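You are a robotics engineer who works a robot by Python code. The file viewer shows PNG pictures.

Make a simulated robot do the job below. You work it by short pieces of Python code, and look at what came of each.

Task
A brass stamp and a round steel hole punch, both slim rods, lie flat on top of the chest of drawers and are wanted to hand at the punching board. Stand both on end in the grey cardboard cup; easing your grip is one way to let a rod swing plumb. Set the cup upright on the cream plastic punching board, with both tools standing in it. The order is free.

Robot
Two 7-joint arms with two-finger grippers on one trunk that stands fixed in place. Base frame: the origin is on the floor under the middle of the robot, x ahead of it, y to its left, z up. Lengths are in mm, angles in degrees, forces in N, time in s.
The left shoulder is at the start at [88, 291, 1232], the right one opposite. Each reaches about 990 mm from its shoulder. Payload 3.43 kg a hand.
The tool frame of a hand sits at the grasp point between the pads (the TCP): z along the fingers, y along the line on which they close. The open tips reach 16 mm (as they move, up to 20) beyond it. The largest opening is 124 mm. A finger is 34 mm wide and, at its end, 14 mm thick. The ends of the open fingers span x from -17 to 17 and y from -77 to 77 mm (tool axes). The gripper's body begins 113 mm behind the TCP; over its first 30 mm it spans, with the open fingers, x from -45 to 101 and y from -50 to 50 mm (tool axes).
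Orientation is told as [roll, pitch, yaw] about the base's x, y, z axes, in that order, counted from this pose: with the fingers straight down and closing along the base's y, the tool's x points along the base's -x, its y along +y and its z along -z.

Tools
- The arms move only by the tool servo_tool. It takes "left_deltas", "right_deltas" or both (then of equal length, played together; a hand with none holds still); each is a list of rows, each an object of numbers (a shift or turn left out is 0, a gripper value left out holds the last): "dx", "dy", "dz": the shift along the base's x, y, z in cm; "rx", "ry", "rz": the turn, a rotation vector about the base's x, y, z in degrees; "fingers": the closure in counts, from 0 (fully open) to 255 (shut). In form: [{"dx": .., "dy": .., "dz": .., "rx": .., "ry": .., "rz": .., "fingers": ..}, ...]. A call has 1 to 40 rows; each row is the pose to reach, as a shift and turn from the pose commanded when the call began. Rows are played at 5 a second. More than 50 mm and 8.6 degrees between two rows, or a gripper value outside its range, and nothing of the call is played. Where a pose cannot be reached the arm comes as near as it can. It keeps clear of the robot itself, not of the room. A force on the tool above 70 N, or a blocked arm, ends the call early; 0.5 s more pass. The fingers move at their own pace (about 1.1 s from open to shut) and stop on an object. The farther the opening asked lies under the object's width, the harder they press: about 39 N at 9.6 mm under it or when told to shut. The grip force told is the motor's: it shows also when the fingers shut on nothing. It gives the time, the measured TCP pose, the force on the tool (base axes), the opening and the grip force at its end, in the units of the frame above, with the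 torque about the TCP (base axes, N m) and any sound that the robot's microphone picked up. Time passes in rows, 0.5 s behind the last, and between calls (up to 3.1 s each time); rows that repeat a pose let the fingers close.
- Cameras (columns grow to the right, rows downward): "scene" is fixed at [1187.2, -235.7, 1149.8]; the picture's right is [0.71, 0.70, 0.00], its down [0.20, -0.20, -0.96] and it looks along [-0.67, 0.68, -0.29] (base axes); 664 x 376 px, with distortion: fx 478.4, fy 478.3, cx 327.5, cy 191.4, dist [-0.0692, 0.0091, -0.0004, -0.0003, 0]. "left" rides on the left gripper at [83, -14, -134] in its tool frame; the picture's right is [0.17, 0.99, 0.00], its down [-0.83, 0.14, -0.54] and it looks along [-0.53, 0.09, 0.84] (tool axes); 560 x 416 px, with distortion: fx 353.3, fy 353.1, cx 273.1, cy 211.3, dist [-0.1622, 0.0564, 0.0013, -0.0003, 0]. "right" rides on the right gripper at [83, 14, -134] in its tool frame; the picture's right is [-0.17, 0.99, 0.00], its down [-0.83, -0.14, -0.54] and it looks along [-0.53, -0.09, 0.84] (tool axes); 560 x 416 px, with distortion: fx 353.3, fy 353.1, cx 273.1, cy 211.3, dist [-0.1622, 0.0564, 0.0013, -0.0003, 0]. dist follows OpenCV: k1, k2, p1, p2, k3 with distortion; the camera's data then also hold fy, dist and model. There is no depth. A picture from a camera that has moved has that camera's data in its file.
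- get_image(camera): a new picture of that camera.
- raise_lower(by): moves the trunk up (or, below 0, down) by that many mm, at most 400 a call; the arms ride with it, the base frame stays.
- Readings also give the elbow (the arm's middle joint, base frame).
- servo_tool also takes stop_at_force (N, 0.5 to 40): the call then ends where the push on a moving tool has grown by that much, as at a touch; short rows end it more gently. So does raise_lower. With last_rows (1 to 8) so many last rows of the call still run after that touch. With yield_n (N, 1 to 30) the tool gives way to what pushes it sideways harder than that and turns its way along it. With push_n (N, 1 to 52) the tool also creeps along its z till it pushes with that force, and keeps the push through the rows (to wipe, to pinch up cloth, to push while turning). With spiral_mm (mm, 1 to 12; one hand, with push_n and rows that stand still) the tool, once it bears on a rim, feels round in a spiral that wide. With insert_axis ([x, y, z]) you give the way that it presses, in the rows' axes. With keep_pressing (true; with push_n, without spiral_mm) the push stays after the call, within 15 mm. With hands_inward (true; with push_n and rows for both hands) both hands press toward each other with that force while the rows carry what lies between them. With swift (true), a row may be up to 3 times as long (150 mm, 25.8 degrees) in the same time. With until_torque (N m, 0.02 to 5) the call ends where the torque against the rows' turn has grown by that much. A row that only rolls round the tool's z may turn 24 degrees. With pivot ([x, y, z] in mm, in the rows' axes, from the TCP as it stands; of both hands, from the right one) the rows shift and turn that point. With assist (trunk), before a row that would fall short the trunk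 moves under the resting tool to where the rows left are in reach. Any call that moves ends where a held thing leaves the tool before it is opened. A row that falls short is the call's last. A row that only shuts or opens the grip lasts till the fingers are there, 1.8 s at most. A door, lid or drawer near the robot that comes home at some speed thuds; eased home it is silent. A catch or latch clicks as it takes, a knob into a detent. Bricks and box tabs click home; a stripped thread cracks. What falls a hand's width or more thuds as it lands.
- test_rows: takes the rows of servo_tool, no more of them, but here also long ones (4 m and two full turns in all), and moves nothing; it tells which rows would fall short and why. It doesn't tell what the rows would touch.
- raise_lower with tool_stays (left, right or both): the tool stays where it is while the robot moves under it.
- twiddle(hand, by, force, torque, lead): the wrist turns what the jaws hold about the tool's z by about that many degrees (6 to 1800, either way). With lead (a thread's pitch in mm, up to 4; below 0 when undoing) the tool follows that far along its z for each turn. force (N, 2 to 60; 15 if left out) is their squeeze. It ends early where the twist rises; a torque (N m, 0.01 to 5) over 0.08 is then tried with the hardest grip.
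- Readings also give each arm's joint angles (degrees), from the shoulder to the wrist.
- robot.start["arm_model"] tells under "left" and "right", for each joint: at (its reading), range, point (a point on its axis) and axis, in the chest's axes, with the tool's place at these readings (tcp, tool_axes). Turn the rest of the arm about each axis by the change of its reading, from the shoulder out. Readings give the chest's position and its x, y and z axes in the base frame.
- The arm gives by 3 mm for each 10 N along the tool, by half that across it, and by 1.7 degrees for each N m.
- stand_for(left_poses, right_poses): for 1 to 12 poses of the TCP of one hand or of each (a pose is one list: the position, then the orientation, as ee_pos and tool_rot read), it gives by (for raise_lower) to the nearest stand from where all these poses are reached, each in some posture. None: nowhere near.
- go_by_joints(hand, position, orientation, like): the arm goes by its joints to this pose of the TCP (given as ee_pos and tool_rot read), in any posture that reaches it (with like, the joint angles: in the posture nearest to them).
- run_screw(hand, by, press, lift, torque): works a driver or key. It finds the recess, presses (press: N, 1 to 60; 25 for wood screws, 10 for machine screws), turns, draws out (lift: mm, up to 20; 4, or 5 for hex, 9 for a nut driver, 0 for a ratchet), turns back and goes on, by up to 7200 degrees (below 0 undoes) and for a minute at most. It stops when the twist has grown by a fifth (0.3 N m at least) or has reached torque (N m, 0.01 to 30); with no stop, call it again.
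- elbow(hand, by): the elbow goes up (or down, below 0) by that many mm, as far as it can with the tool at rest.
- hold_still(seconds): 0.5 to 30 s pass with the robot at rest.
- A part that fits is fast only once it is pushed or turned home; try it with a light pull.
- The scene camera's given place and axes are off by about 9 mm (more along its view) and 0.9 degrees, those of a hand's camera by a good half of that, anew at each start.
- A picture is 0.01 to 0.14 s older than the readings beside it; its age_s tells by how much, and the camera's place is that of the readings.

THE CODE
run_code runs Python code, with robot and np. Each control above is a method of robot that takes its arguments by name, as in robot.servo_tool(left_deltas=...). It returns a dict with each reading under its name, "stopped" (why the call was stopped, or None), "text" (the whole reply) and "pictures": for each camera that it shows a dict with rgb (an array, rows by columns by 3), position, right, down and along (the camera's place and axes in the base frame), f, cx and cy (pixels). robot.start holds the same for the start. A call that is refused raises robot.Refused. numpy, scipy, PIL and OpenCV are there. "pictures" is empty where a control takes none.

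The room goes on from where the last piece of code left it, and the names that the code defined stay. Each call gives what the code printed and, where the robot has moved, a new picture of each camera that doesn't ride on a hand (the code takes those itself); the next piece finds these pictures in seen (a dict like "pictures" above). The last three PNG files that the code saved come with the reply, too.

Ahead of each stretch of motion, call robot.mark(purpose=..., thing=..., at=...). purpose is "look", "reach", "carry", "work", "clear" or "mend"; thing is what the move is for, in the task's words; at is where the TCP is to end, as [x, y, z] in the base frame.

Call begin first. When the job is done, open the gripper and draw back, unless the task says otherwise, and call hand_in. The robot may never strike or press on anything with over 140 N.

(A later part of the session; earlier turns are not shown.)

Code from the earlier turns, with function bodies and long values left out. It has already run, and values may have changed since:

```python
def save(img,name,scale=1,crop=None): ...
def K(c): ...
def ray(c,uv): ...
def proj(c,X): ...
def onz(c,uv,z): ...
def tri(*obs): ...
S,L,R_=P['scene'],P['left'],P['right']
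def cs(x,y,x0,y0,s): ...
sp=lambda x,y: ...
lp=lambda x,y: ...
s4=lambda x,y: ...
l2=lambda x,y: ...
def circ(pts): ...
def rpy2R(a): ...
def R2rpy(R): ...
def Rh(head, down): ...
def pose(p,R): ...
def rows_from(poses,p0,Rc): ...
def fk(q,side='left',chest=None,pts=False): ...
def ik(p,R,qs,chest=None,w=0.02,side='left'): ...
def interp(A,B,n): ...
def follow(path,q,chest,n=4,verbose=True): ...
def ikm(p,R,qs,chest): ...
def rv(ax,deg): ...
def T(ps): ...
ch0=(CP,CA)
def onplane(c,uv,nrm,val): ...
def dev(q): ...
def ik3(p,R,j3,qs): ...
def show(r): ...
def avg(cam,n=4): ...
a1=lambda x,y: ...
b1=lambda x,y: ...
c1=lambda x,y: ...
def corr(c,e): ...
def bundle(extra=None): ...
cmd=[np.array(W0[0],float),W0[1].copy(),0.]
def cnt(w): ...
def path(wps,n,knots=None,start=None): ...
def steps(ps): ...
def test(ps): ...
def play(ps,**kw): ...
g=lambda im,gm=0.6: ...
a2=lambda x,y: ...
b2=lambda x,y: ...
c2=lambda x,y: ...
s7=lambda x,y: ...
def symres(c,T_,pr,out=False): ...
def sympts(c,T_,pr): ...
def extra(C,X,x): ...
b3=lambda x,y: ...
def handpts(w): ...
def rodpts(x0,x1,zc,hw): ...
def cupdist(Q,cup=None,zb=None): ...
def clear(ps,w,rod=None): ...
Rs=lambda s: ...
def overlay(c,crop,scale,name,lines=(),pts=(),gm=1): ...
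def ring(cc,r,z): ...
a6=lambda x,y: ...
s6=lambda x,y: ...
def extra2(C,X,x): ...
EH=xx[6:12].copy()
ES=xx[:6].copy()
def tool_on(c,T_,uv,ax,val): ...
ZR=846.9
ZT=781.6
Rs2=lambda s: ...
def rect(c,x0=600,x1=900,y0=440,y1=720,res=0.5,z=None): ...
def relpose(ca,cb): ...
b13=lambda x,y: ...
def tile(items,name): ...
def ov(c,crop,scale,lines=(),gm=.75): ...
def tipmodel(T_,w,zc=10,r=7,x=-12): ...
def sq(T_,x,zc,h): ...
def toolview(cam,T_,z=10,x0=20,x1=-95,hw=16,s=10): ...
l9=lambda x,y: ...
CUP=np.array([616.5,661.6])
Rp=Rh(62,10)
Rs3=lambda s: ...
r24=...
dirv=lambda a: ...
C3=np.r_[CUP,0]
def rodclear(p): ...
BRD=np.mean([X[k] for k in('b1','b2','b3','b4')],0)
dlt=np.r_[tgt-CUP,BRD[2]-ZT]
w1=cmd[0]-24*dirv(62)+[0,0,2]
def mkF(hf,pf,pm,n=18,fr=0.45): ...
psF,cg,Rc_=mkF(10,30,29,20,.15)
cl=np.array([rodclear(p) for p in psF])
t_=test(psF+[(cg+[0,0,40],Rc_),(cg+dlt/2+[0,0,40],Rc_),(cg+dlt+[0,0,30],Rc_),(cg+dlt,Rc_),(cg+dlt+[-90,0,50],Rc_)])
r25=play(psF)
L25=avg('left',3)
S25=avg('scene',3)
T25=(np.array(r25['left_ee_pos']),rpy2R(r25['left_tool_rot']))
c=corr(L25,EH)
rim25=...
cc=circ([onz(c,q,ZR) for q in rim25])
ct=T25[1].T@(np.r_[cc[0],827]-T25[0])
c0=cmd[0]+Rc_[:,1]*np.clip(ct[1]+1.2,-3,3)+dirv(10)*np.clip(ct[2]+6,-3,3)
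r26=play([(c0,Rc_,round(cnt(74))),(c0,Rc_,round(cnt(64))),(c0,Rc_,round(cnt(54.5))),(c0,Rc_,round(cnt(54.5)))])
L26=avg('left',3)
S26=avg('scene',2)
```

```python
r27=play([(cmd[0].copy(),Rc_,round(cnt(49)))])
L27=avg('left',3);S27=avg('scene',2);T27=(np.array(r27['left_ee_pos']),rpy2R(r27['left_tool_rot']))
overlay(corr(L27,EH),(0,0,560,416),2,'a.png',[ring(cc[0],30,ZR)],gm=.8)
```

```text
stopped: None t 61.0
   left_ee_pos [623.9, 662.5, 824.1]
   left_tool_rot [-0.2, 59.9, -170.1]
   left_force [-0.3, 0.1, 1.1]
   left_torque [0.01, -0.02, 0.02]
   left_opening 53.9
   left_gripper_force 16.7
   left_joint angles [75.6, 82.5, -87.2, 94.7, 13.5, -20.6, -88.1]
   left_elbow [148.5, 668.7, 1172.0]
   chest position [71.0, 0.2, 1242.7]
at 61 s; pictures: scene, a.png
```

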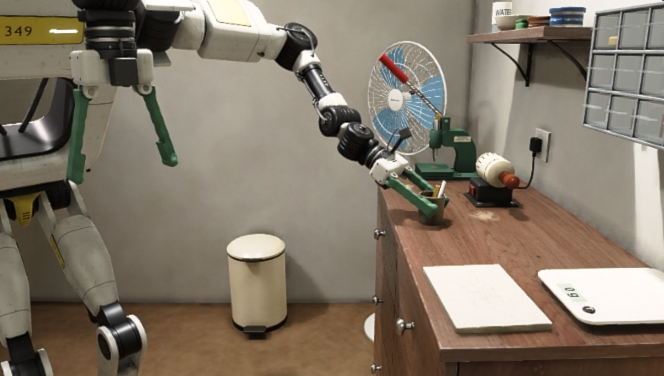

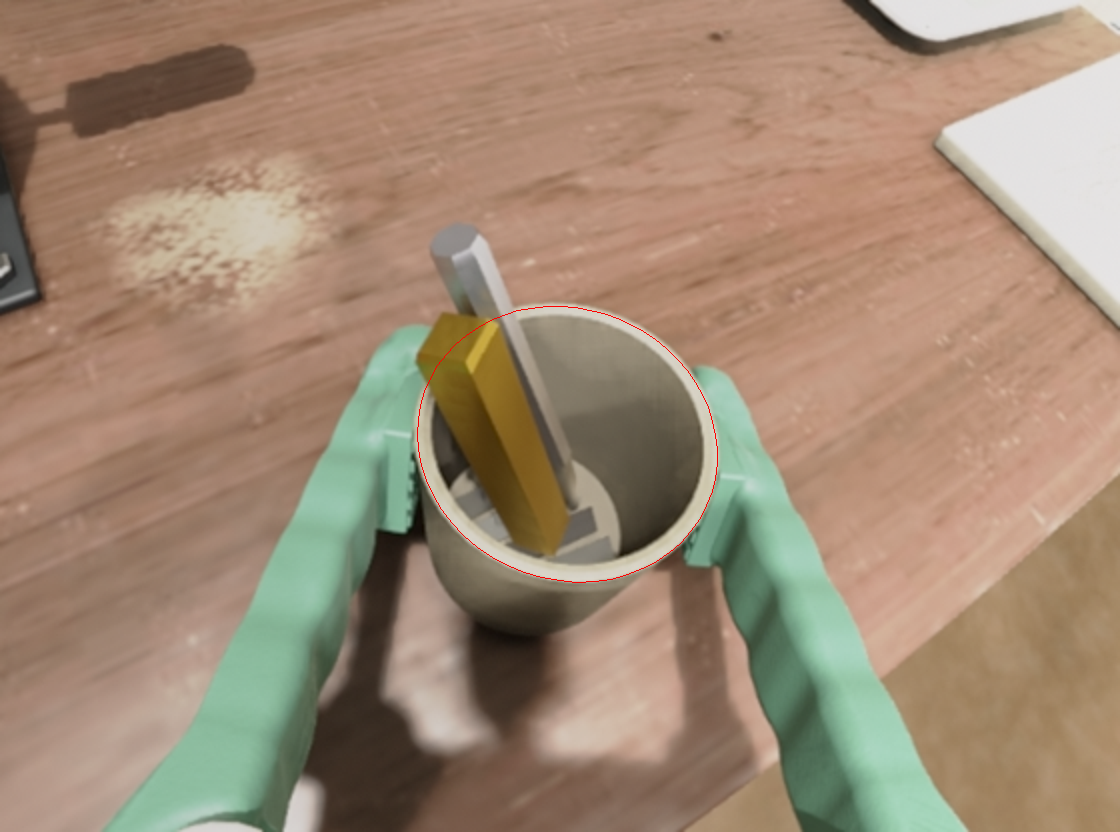

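```python
cg=cmd[0].copy();tgt=np.array([873.,415.]);dlt=np.r_[tgt-cc[0],BRD[2]-ZT]
robot.mark(purpose='carry',thing='grey cardboard cup',at=list(map(float,cg+dlt)))
r28=play(path([(cg+[0,0,14],Rc_),(cg+[4,-4,30],Rc_)],4))
L28=avg('left',2);S28=avg('scene',2)
overlay(corr(L28,EH),(0,0,560,416),2,'a.png',gm=.8)
overlay(corr(S28,ES),(380,140,480,240),9,'b.png')
psG=path([(cg+dlt*[.5,.5,0]+[0,0,42],Rc_),(cg+dlt*[.95,.95,1]+[0,0,24],Rc_),(cg+dlt+[0,0,9],Rc_)],20);print(steps(psG),test(psG+[(cg+dlt-[0,0,3],Rc_)]))
```

```text
stopped: None t 62.2
   left_ee_pos [629.3, 659.0, 855.7]
   left_tool_rot [-0.2, 59.9, -170.0]
   left_force [0.9, -0.6, -1.7]
   left_torque [0.02, -0.02, 0.0]
   left_opening 53.9
   left_gripper_force 16.5
   left_joint angles [77.5, 85.1, -84.8, 98.4, 8.9, -21.9, -87.4]
   left_elbow [135.2, 673.5, 1189.5]
   chest position [71.1, 0.2, 1242.7]
(np.float64(22.3), np.float64(0.0)) every row is in reach
at 62 s; pictures: scene, a.png, b.png
```

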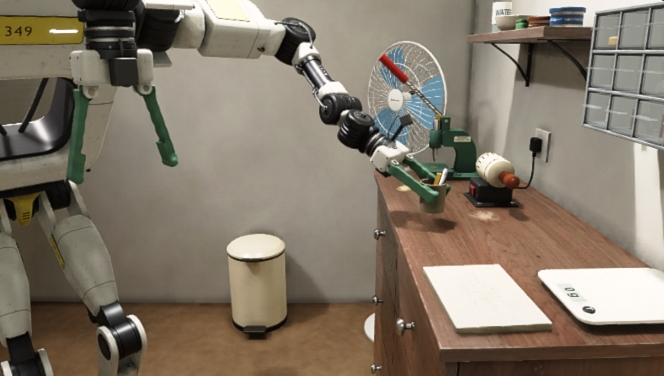

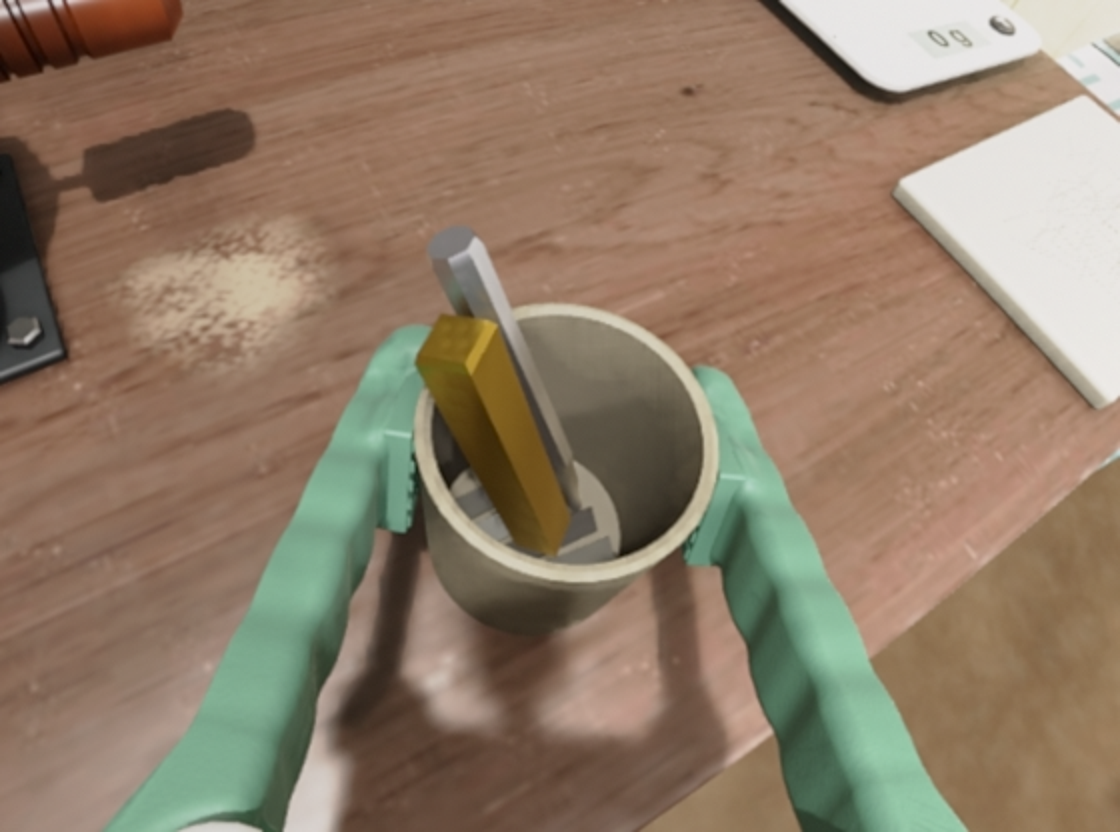

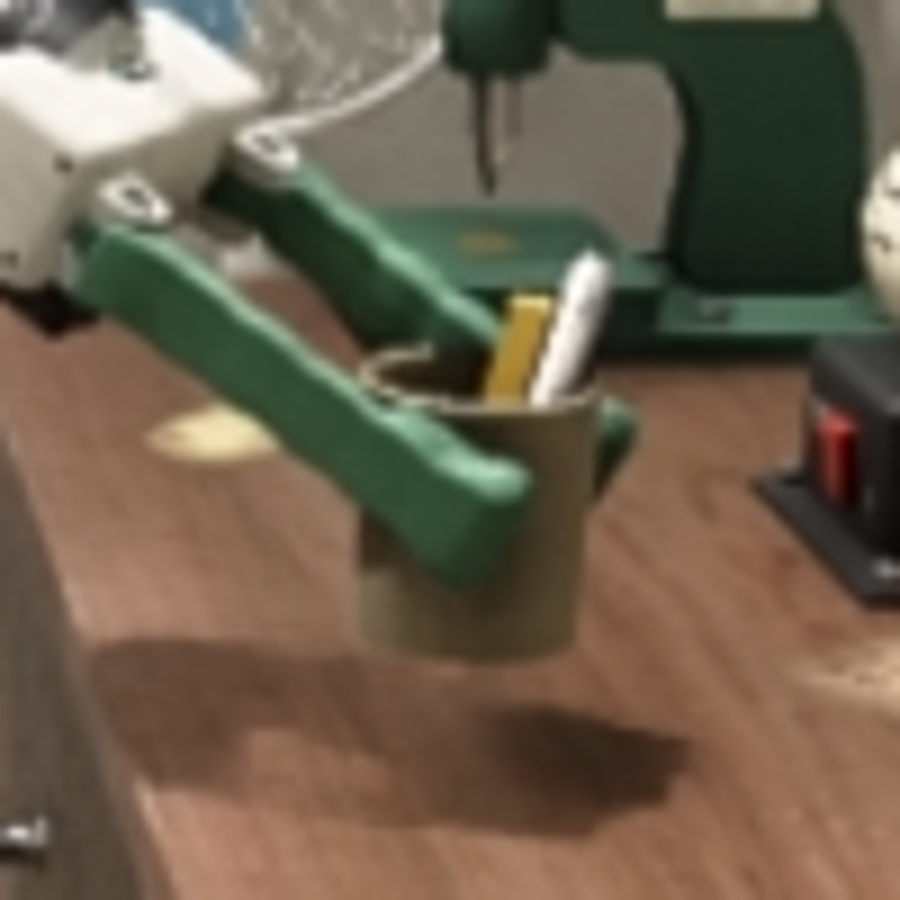

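```python
r29=play(psG)
L29=avg('left',2);S29=avg('scene',2)
save(L29['rgb'],'a.png',2);save(S29['rgb'],'b.png',5,(380,190,600,350))
```

```text
stopped: None t 66.5
   left_ee_pos [880.8, 414.1, 844.6]
   left_tool_rot [-0.2, 59.9, -170.1]
   left_force [0.1, 0.8, -1.4]
   left_torque [0.01, -0.03, -0.02]
   left_opening 53.9
   left_gripper_force 16.7
   left_joint angles [93.7, 40.3, -81.5, 68.6, -8.8, -37.4, -87.2]
   left_elbow [367.4, 515.2, 1088.6]
   chest position [71.2, -0.3, 1240.7]
at 67 s; pictures: scene, a.png, b.png
```

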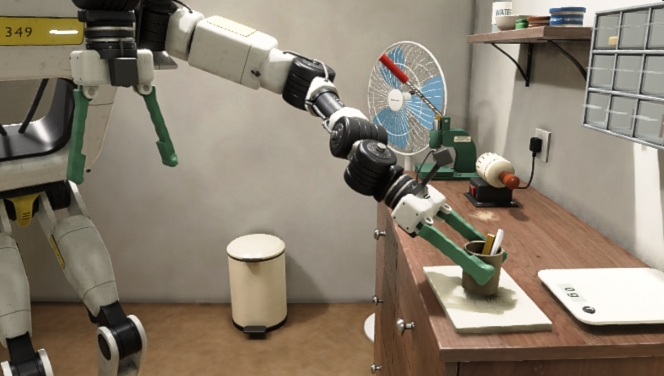

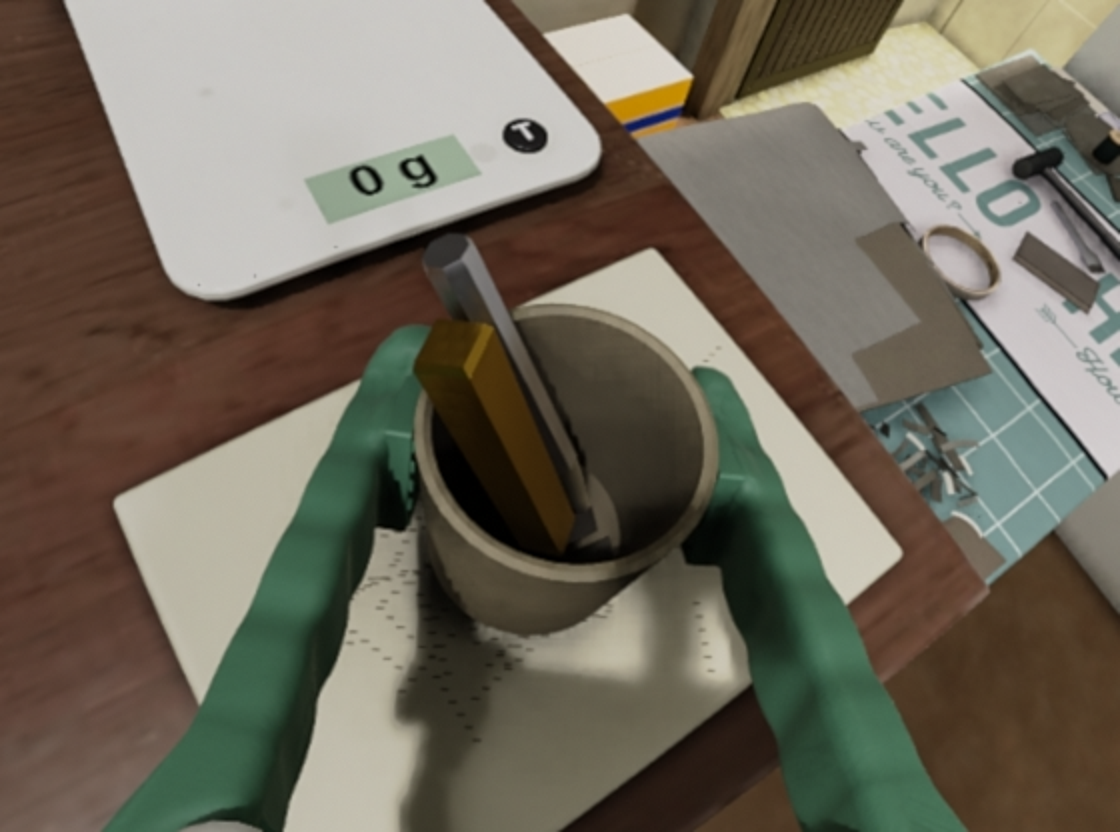

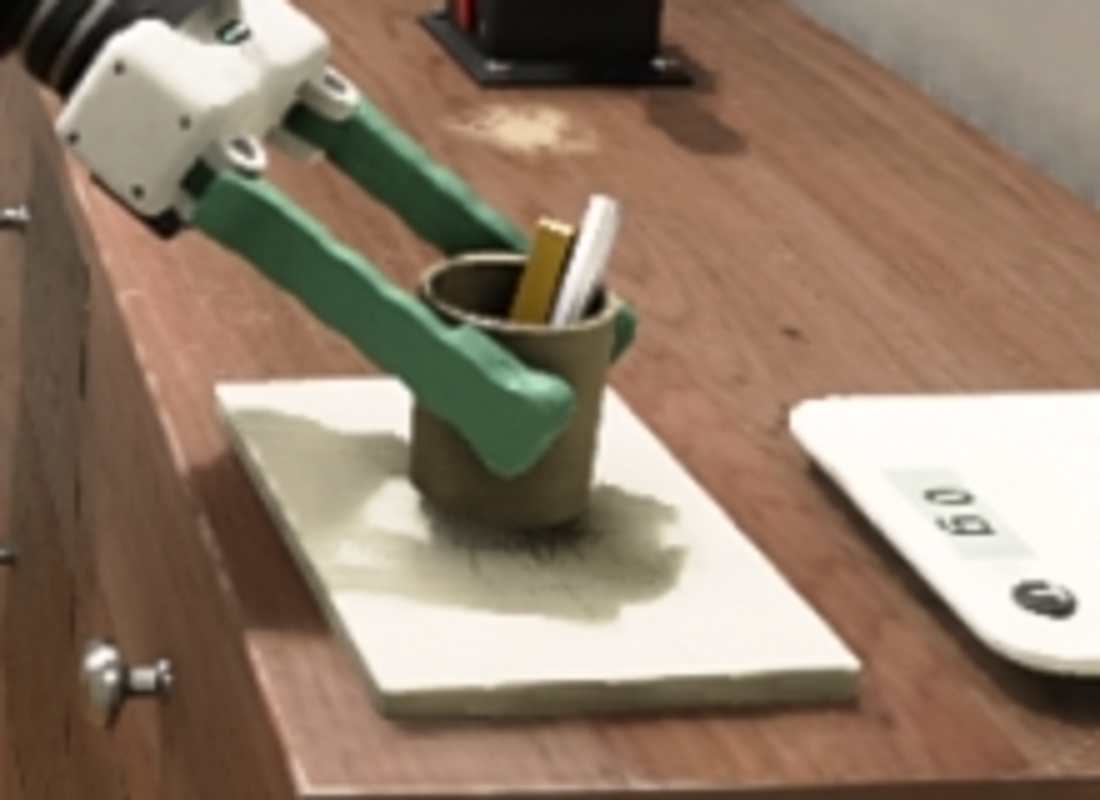

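```python
c0=cmd[0].copy()
ps=[(c0+[0,0,-d],Rc_) for d in (3.5,6.5,8.5,10,11,12,13,14)]
r=robot.servo_tool(left_deltas=rows_from(ps,cmd[0],cmd[1]),stop_at_force=3.0);show(r)
cmd[0]=c0+[0,0,r['left_ee_pos'][2]-844.6] if r['stopped'] else ps[-1][0]
S30=avg('scene',2);save(S30['rgb'],'b.png',5,(380,190,600,350))
```

```text
stopped: stopped in row 5 (left hand): the force on the tool changed by as much as was asked; the commanded pose now lies on the row's line, as far along as the tool got t 68.0
   left_ee_pos [881.6, 414.9, 836.1]
   left_tool_rot [-0.2, 59.9, -170.1]
   left_force [0.5, 0.3, -0.1]
   left_torque [-0.03, 0.0, 0.03]
   left_opening 53.9
   left_gripper_force 16.5
   left_joint angles [93.3, 39.8, -81.9, 67.6, -7.9, -36.8, -87.5]
   left_elbow [368.0, 516.2, 1087.6]
   chest position [70.7, -0.4, 1240.7]
at 68 s; pictures: scene, b.png
```

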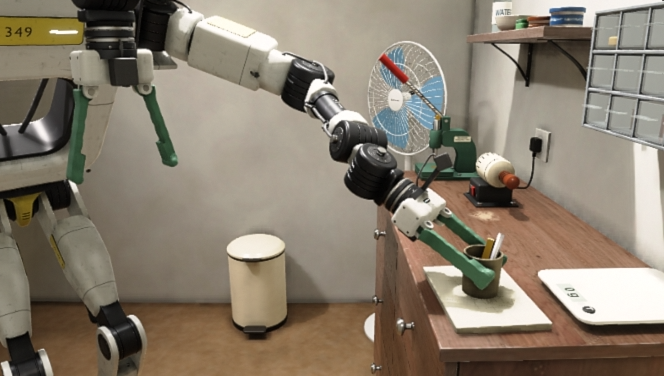

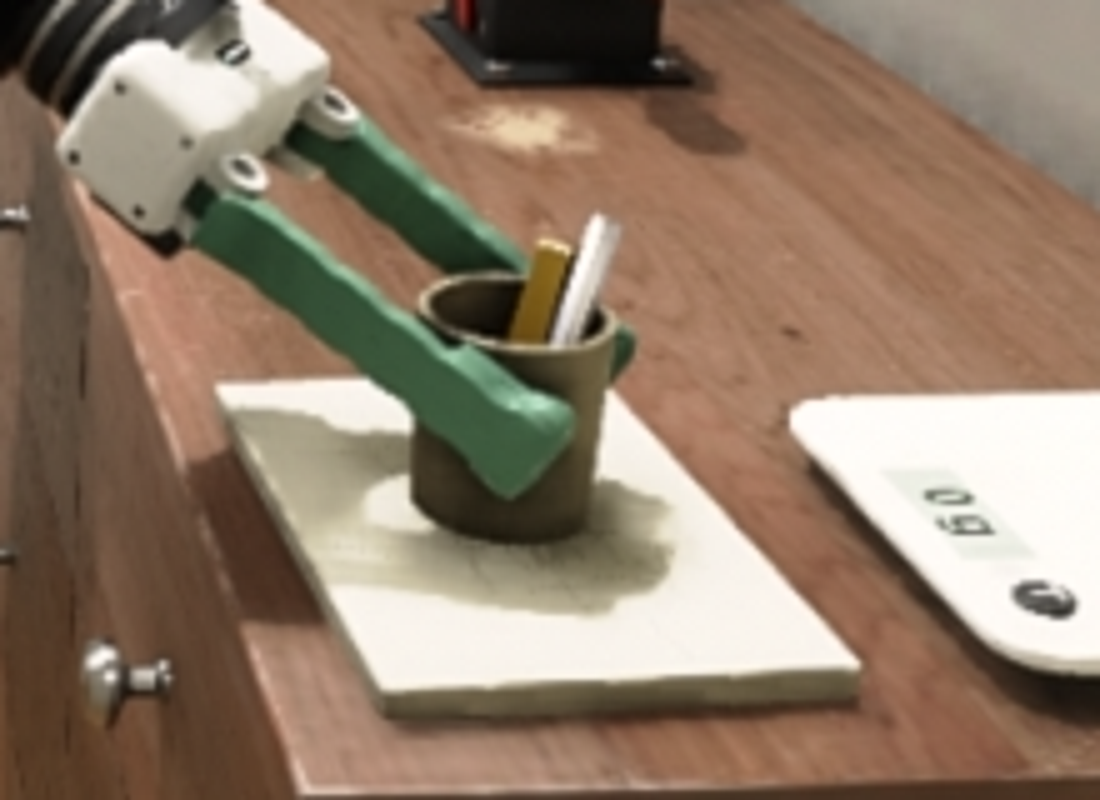

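```python
c0=cmd[0].copy();back=c0-60*dirv(10)+[0,0,22];end=c0-150*dirv(10)+[0,0,110]
ret=path([(back,Rc_,round(cnt(110))),(end,Rc_,0)],9,start=(c0,Rc_,round(cnt(100))))
ps=[(c0,Rc_,round(cnt(62))),(c0,Rc_,round(cnt(92)))]+ret
print(steps(ps));t_=test(ps);print(t_);assert t_.startswith('every')
robot.mark(purpose='clear',thing='grey cardboard cup',at=list(map(float,end)))
r31=play(ps)
L31=avg('left',3);S31=avg('scene',4)
save(g(L31['rgb'],.8),'a.png',2);save(S31['rgb'],'b.png',5,(380,190,600,350))
d=np.abs(S31['rgb']*S['rgb'].mean()/S31['rgb'].mean()-S['rgb']).max(2);save(np.clip(d*3,0,255),'c.png',2)
```

```text
(np.float64(25.7), np.float64(0.0))
every row is in reach
stopped: None t 71.2
   left_ee_pos [730.1, 389.2, 945.8]
   left_tool_rot [0.0, 60.3, -170.0]
   left_force [-0.8, 0.6, 0.7]
   left_torque [0.02, 0.01, -0.02]
   left_opening 124.0
   left_gripper_force 0.0
   left_joint angles [92.5, 59.0, -73.5, 111.5, -27.7, -59.7, -71.5]
   left_elbow [289.9, 606.7, 1127.1]
   chest position [70.3, -0.2, 1241.5]
at 71 s; pictures: scene, a.png, b.png, c.png
```

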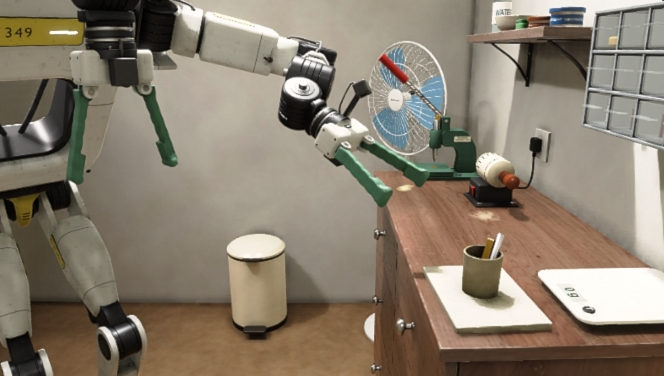

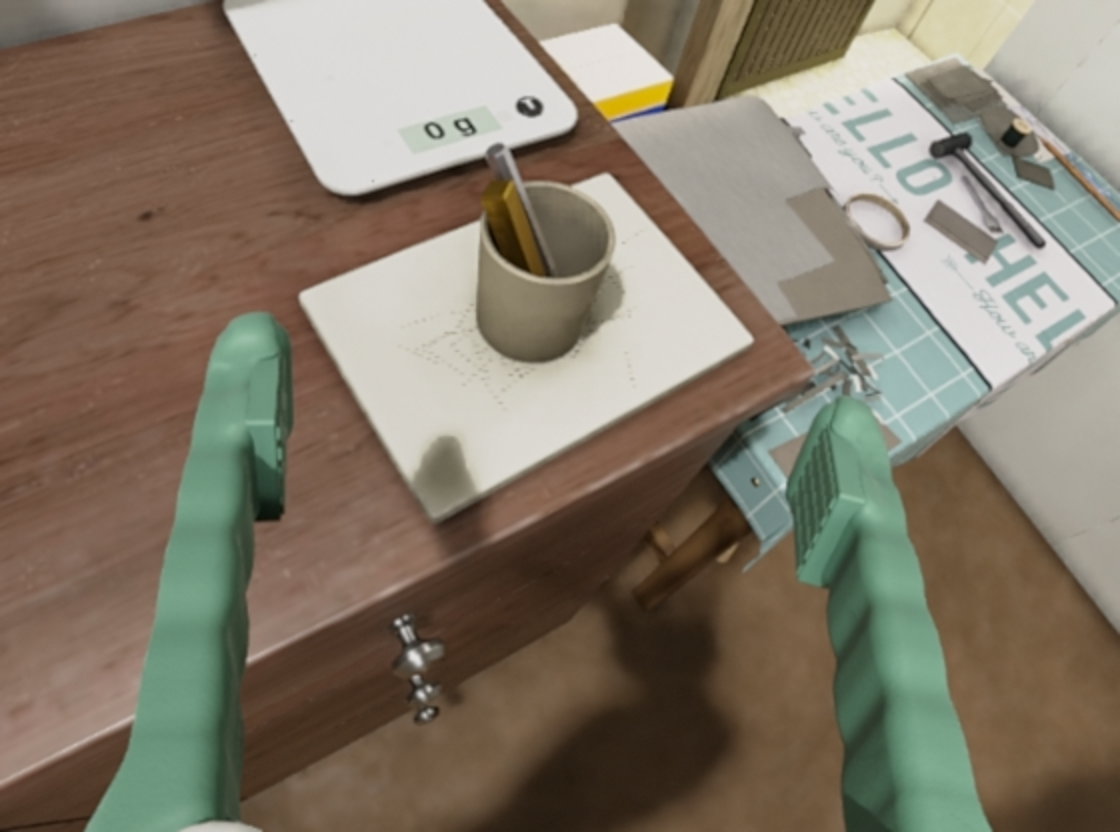

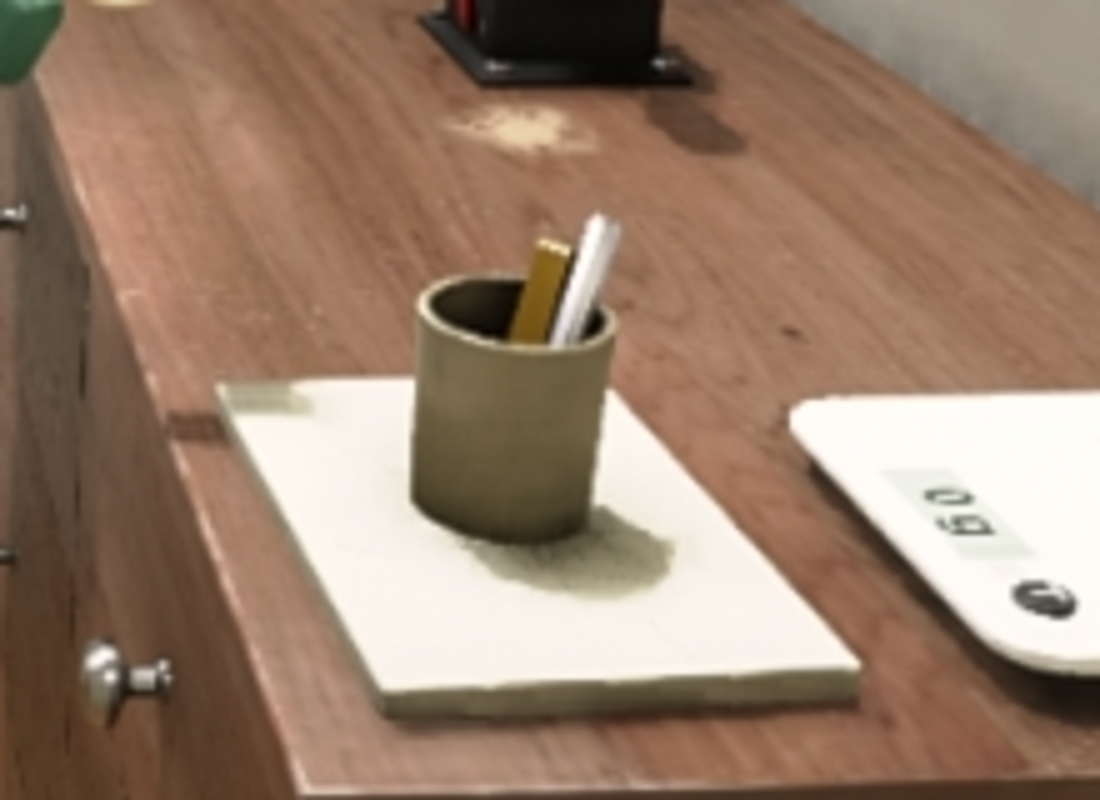

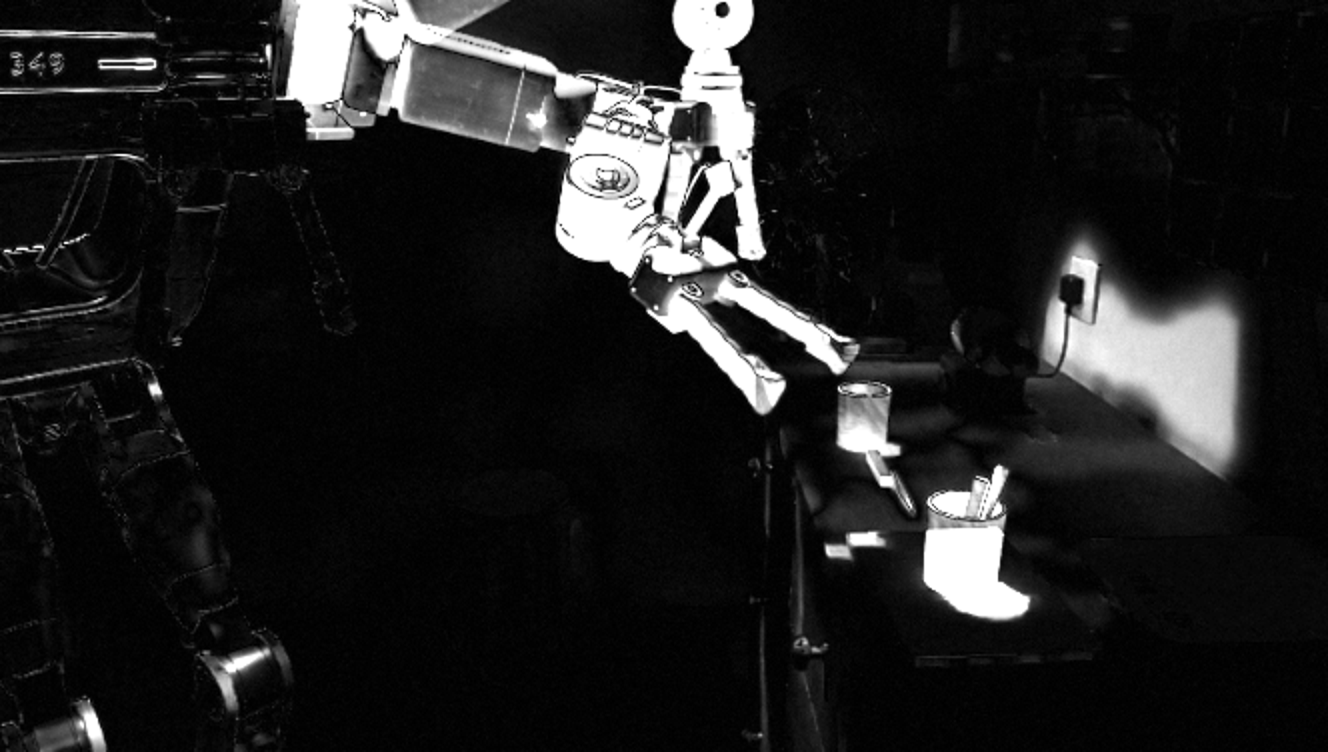

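Request:
hand_in()

```text
Handed in.
```

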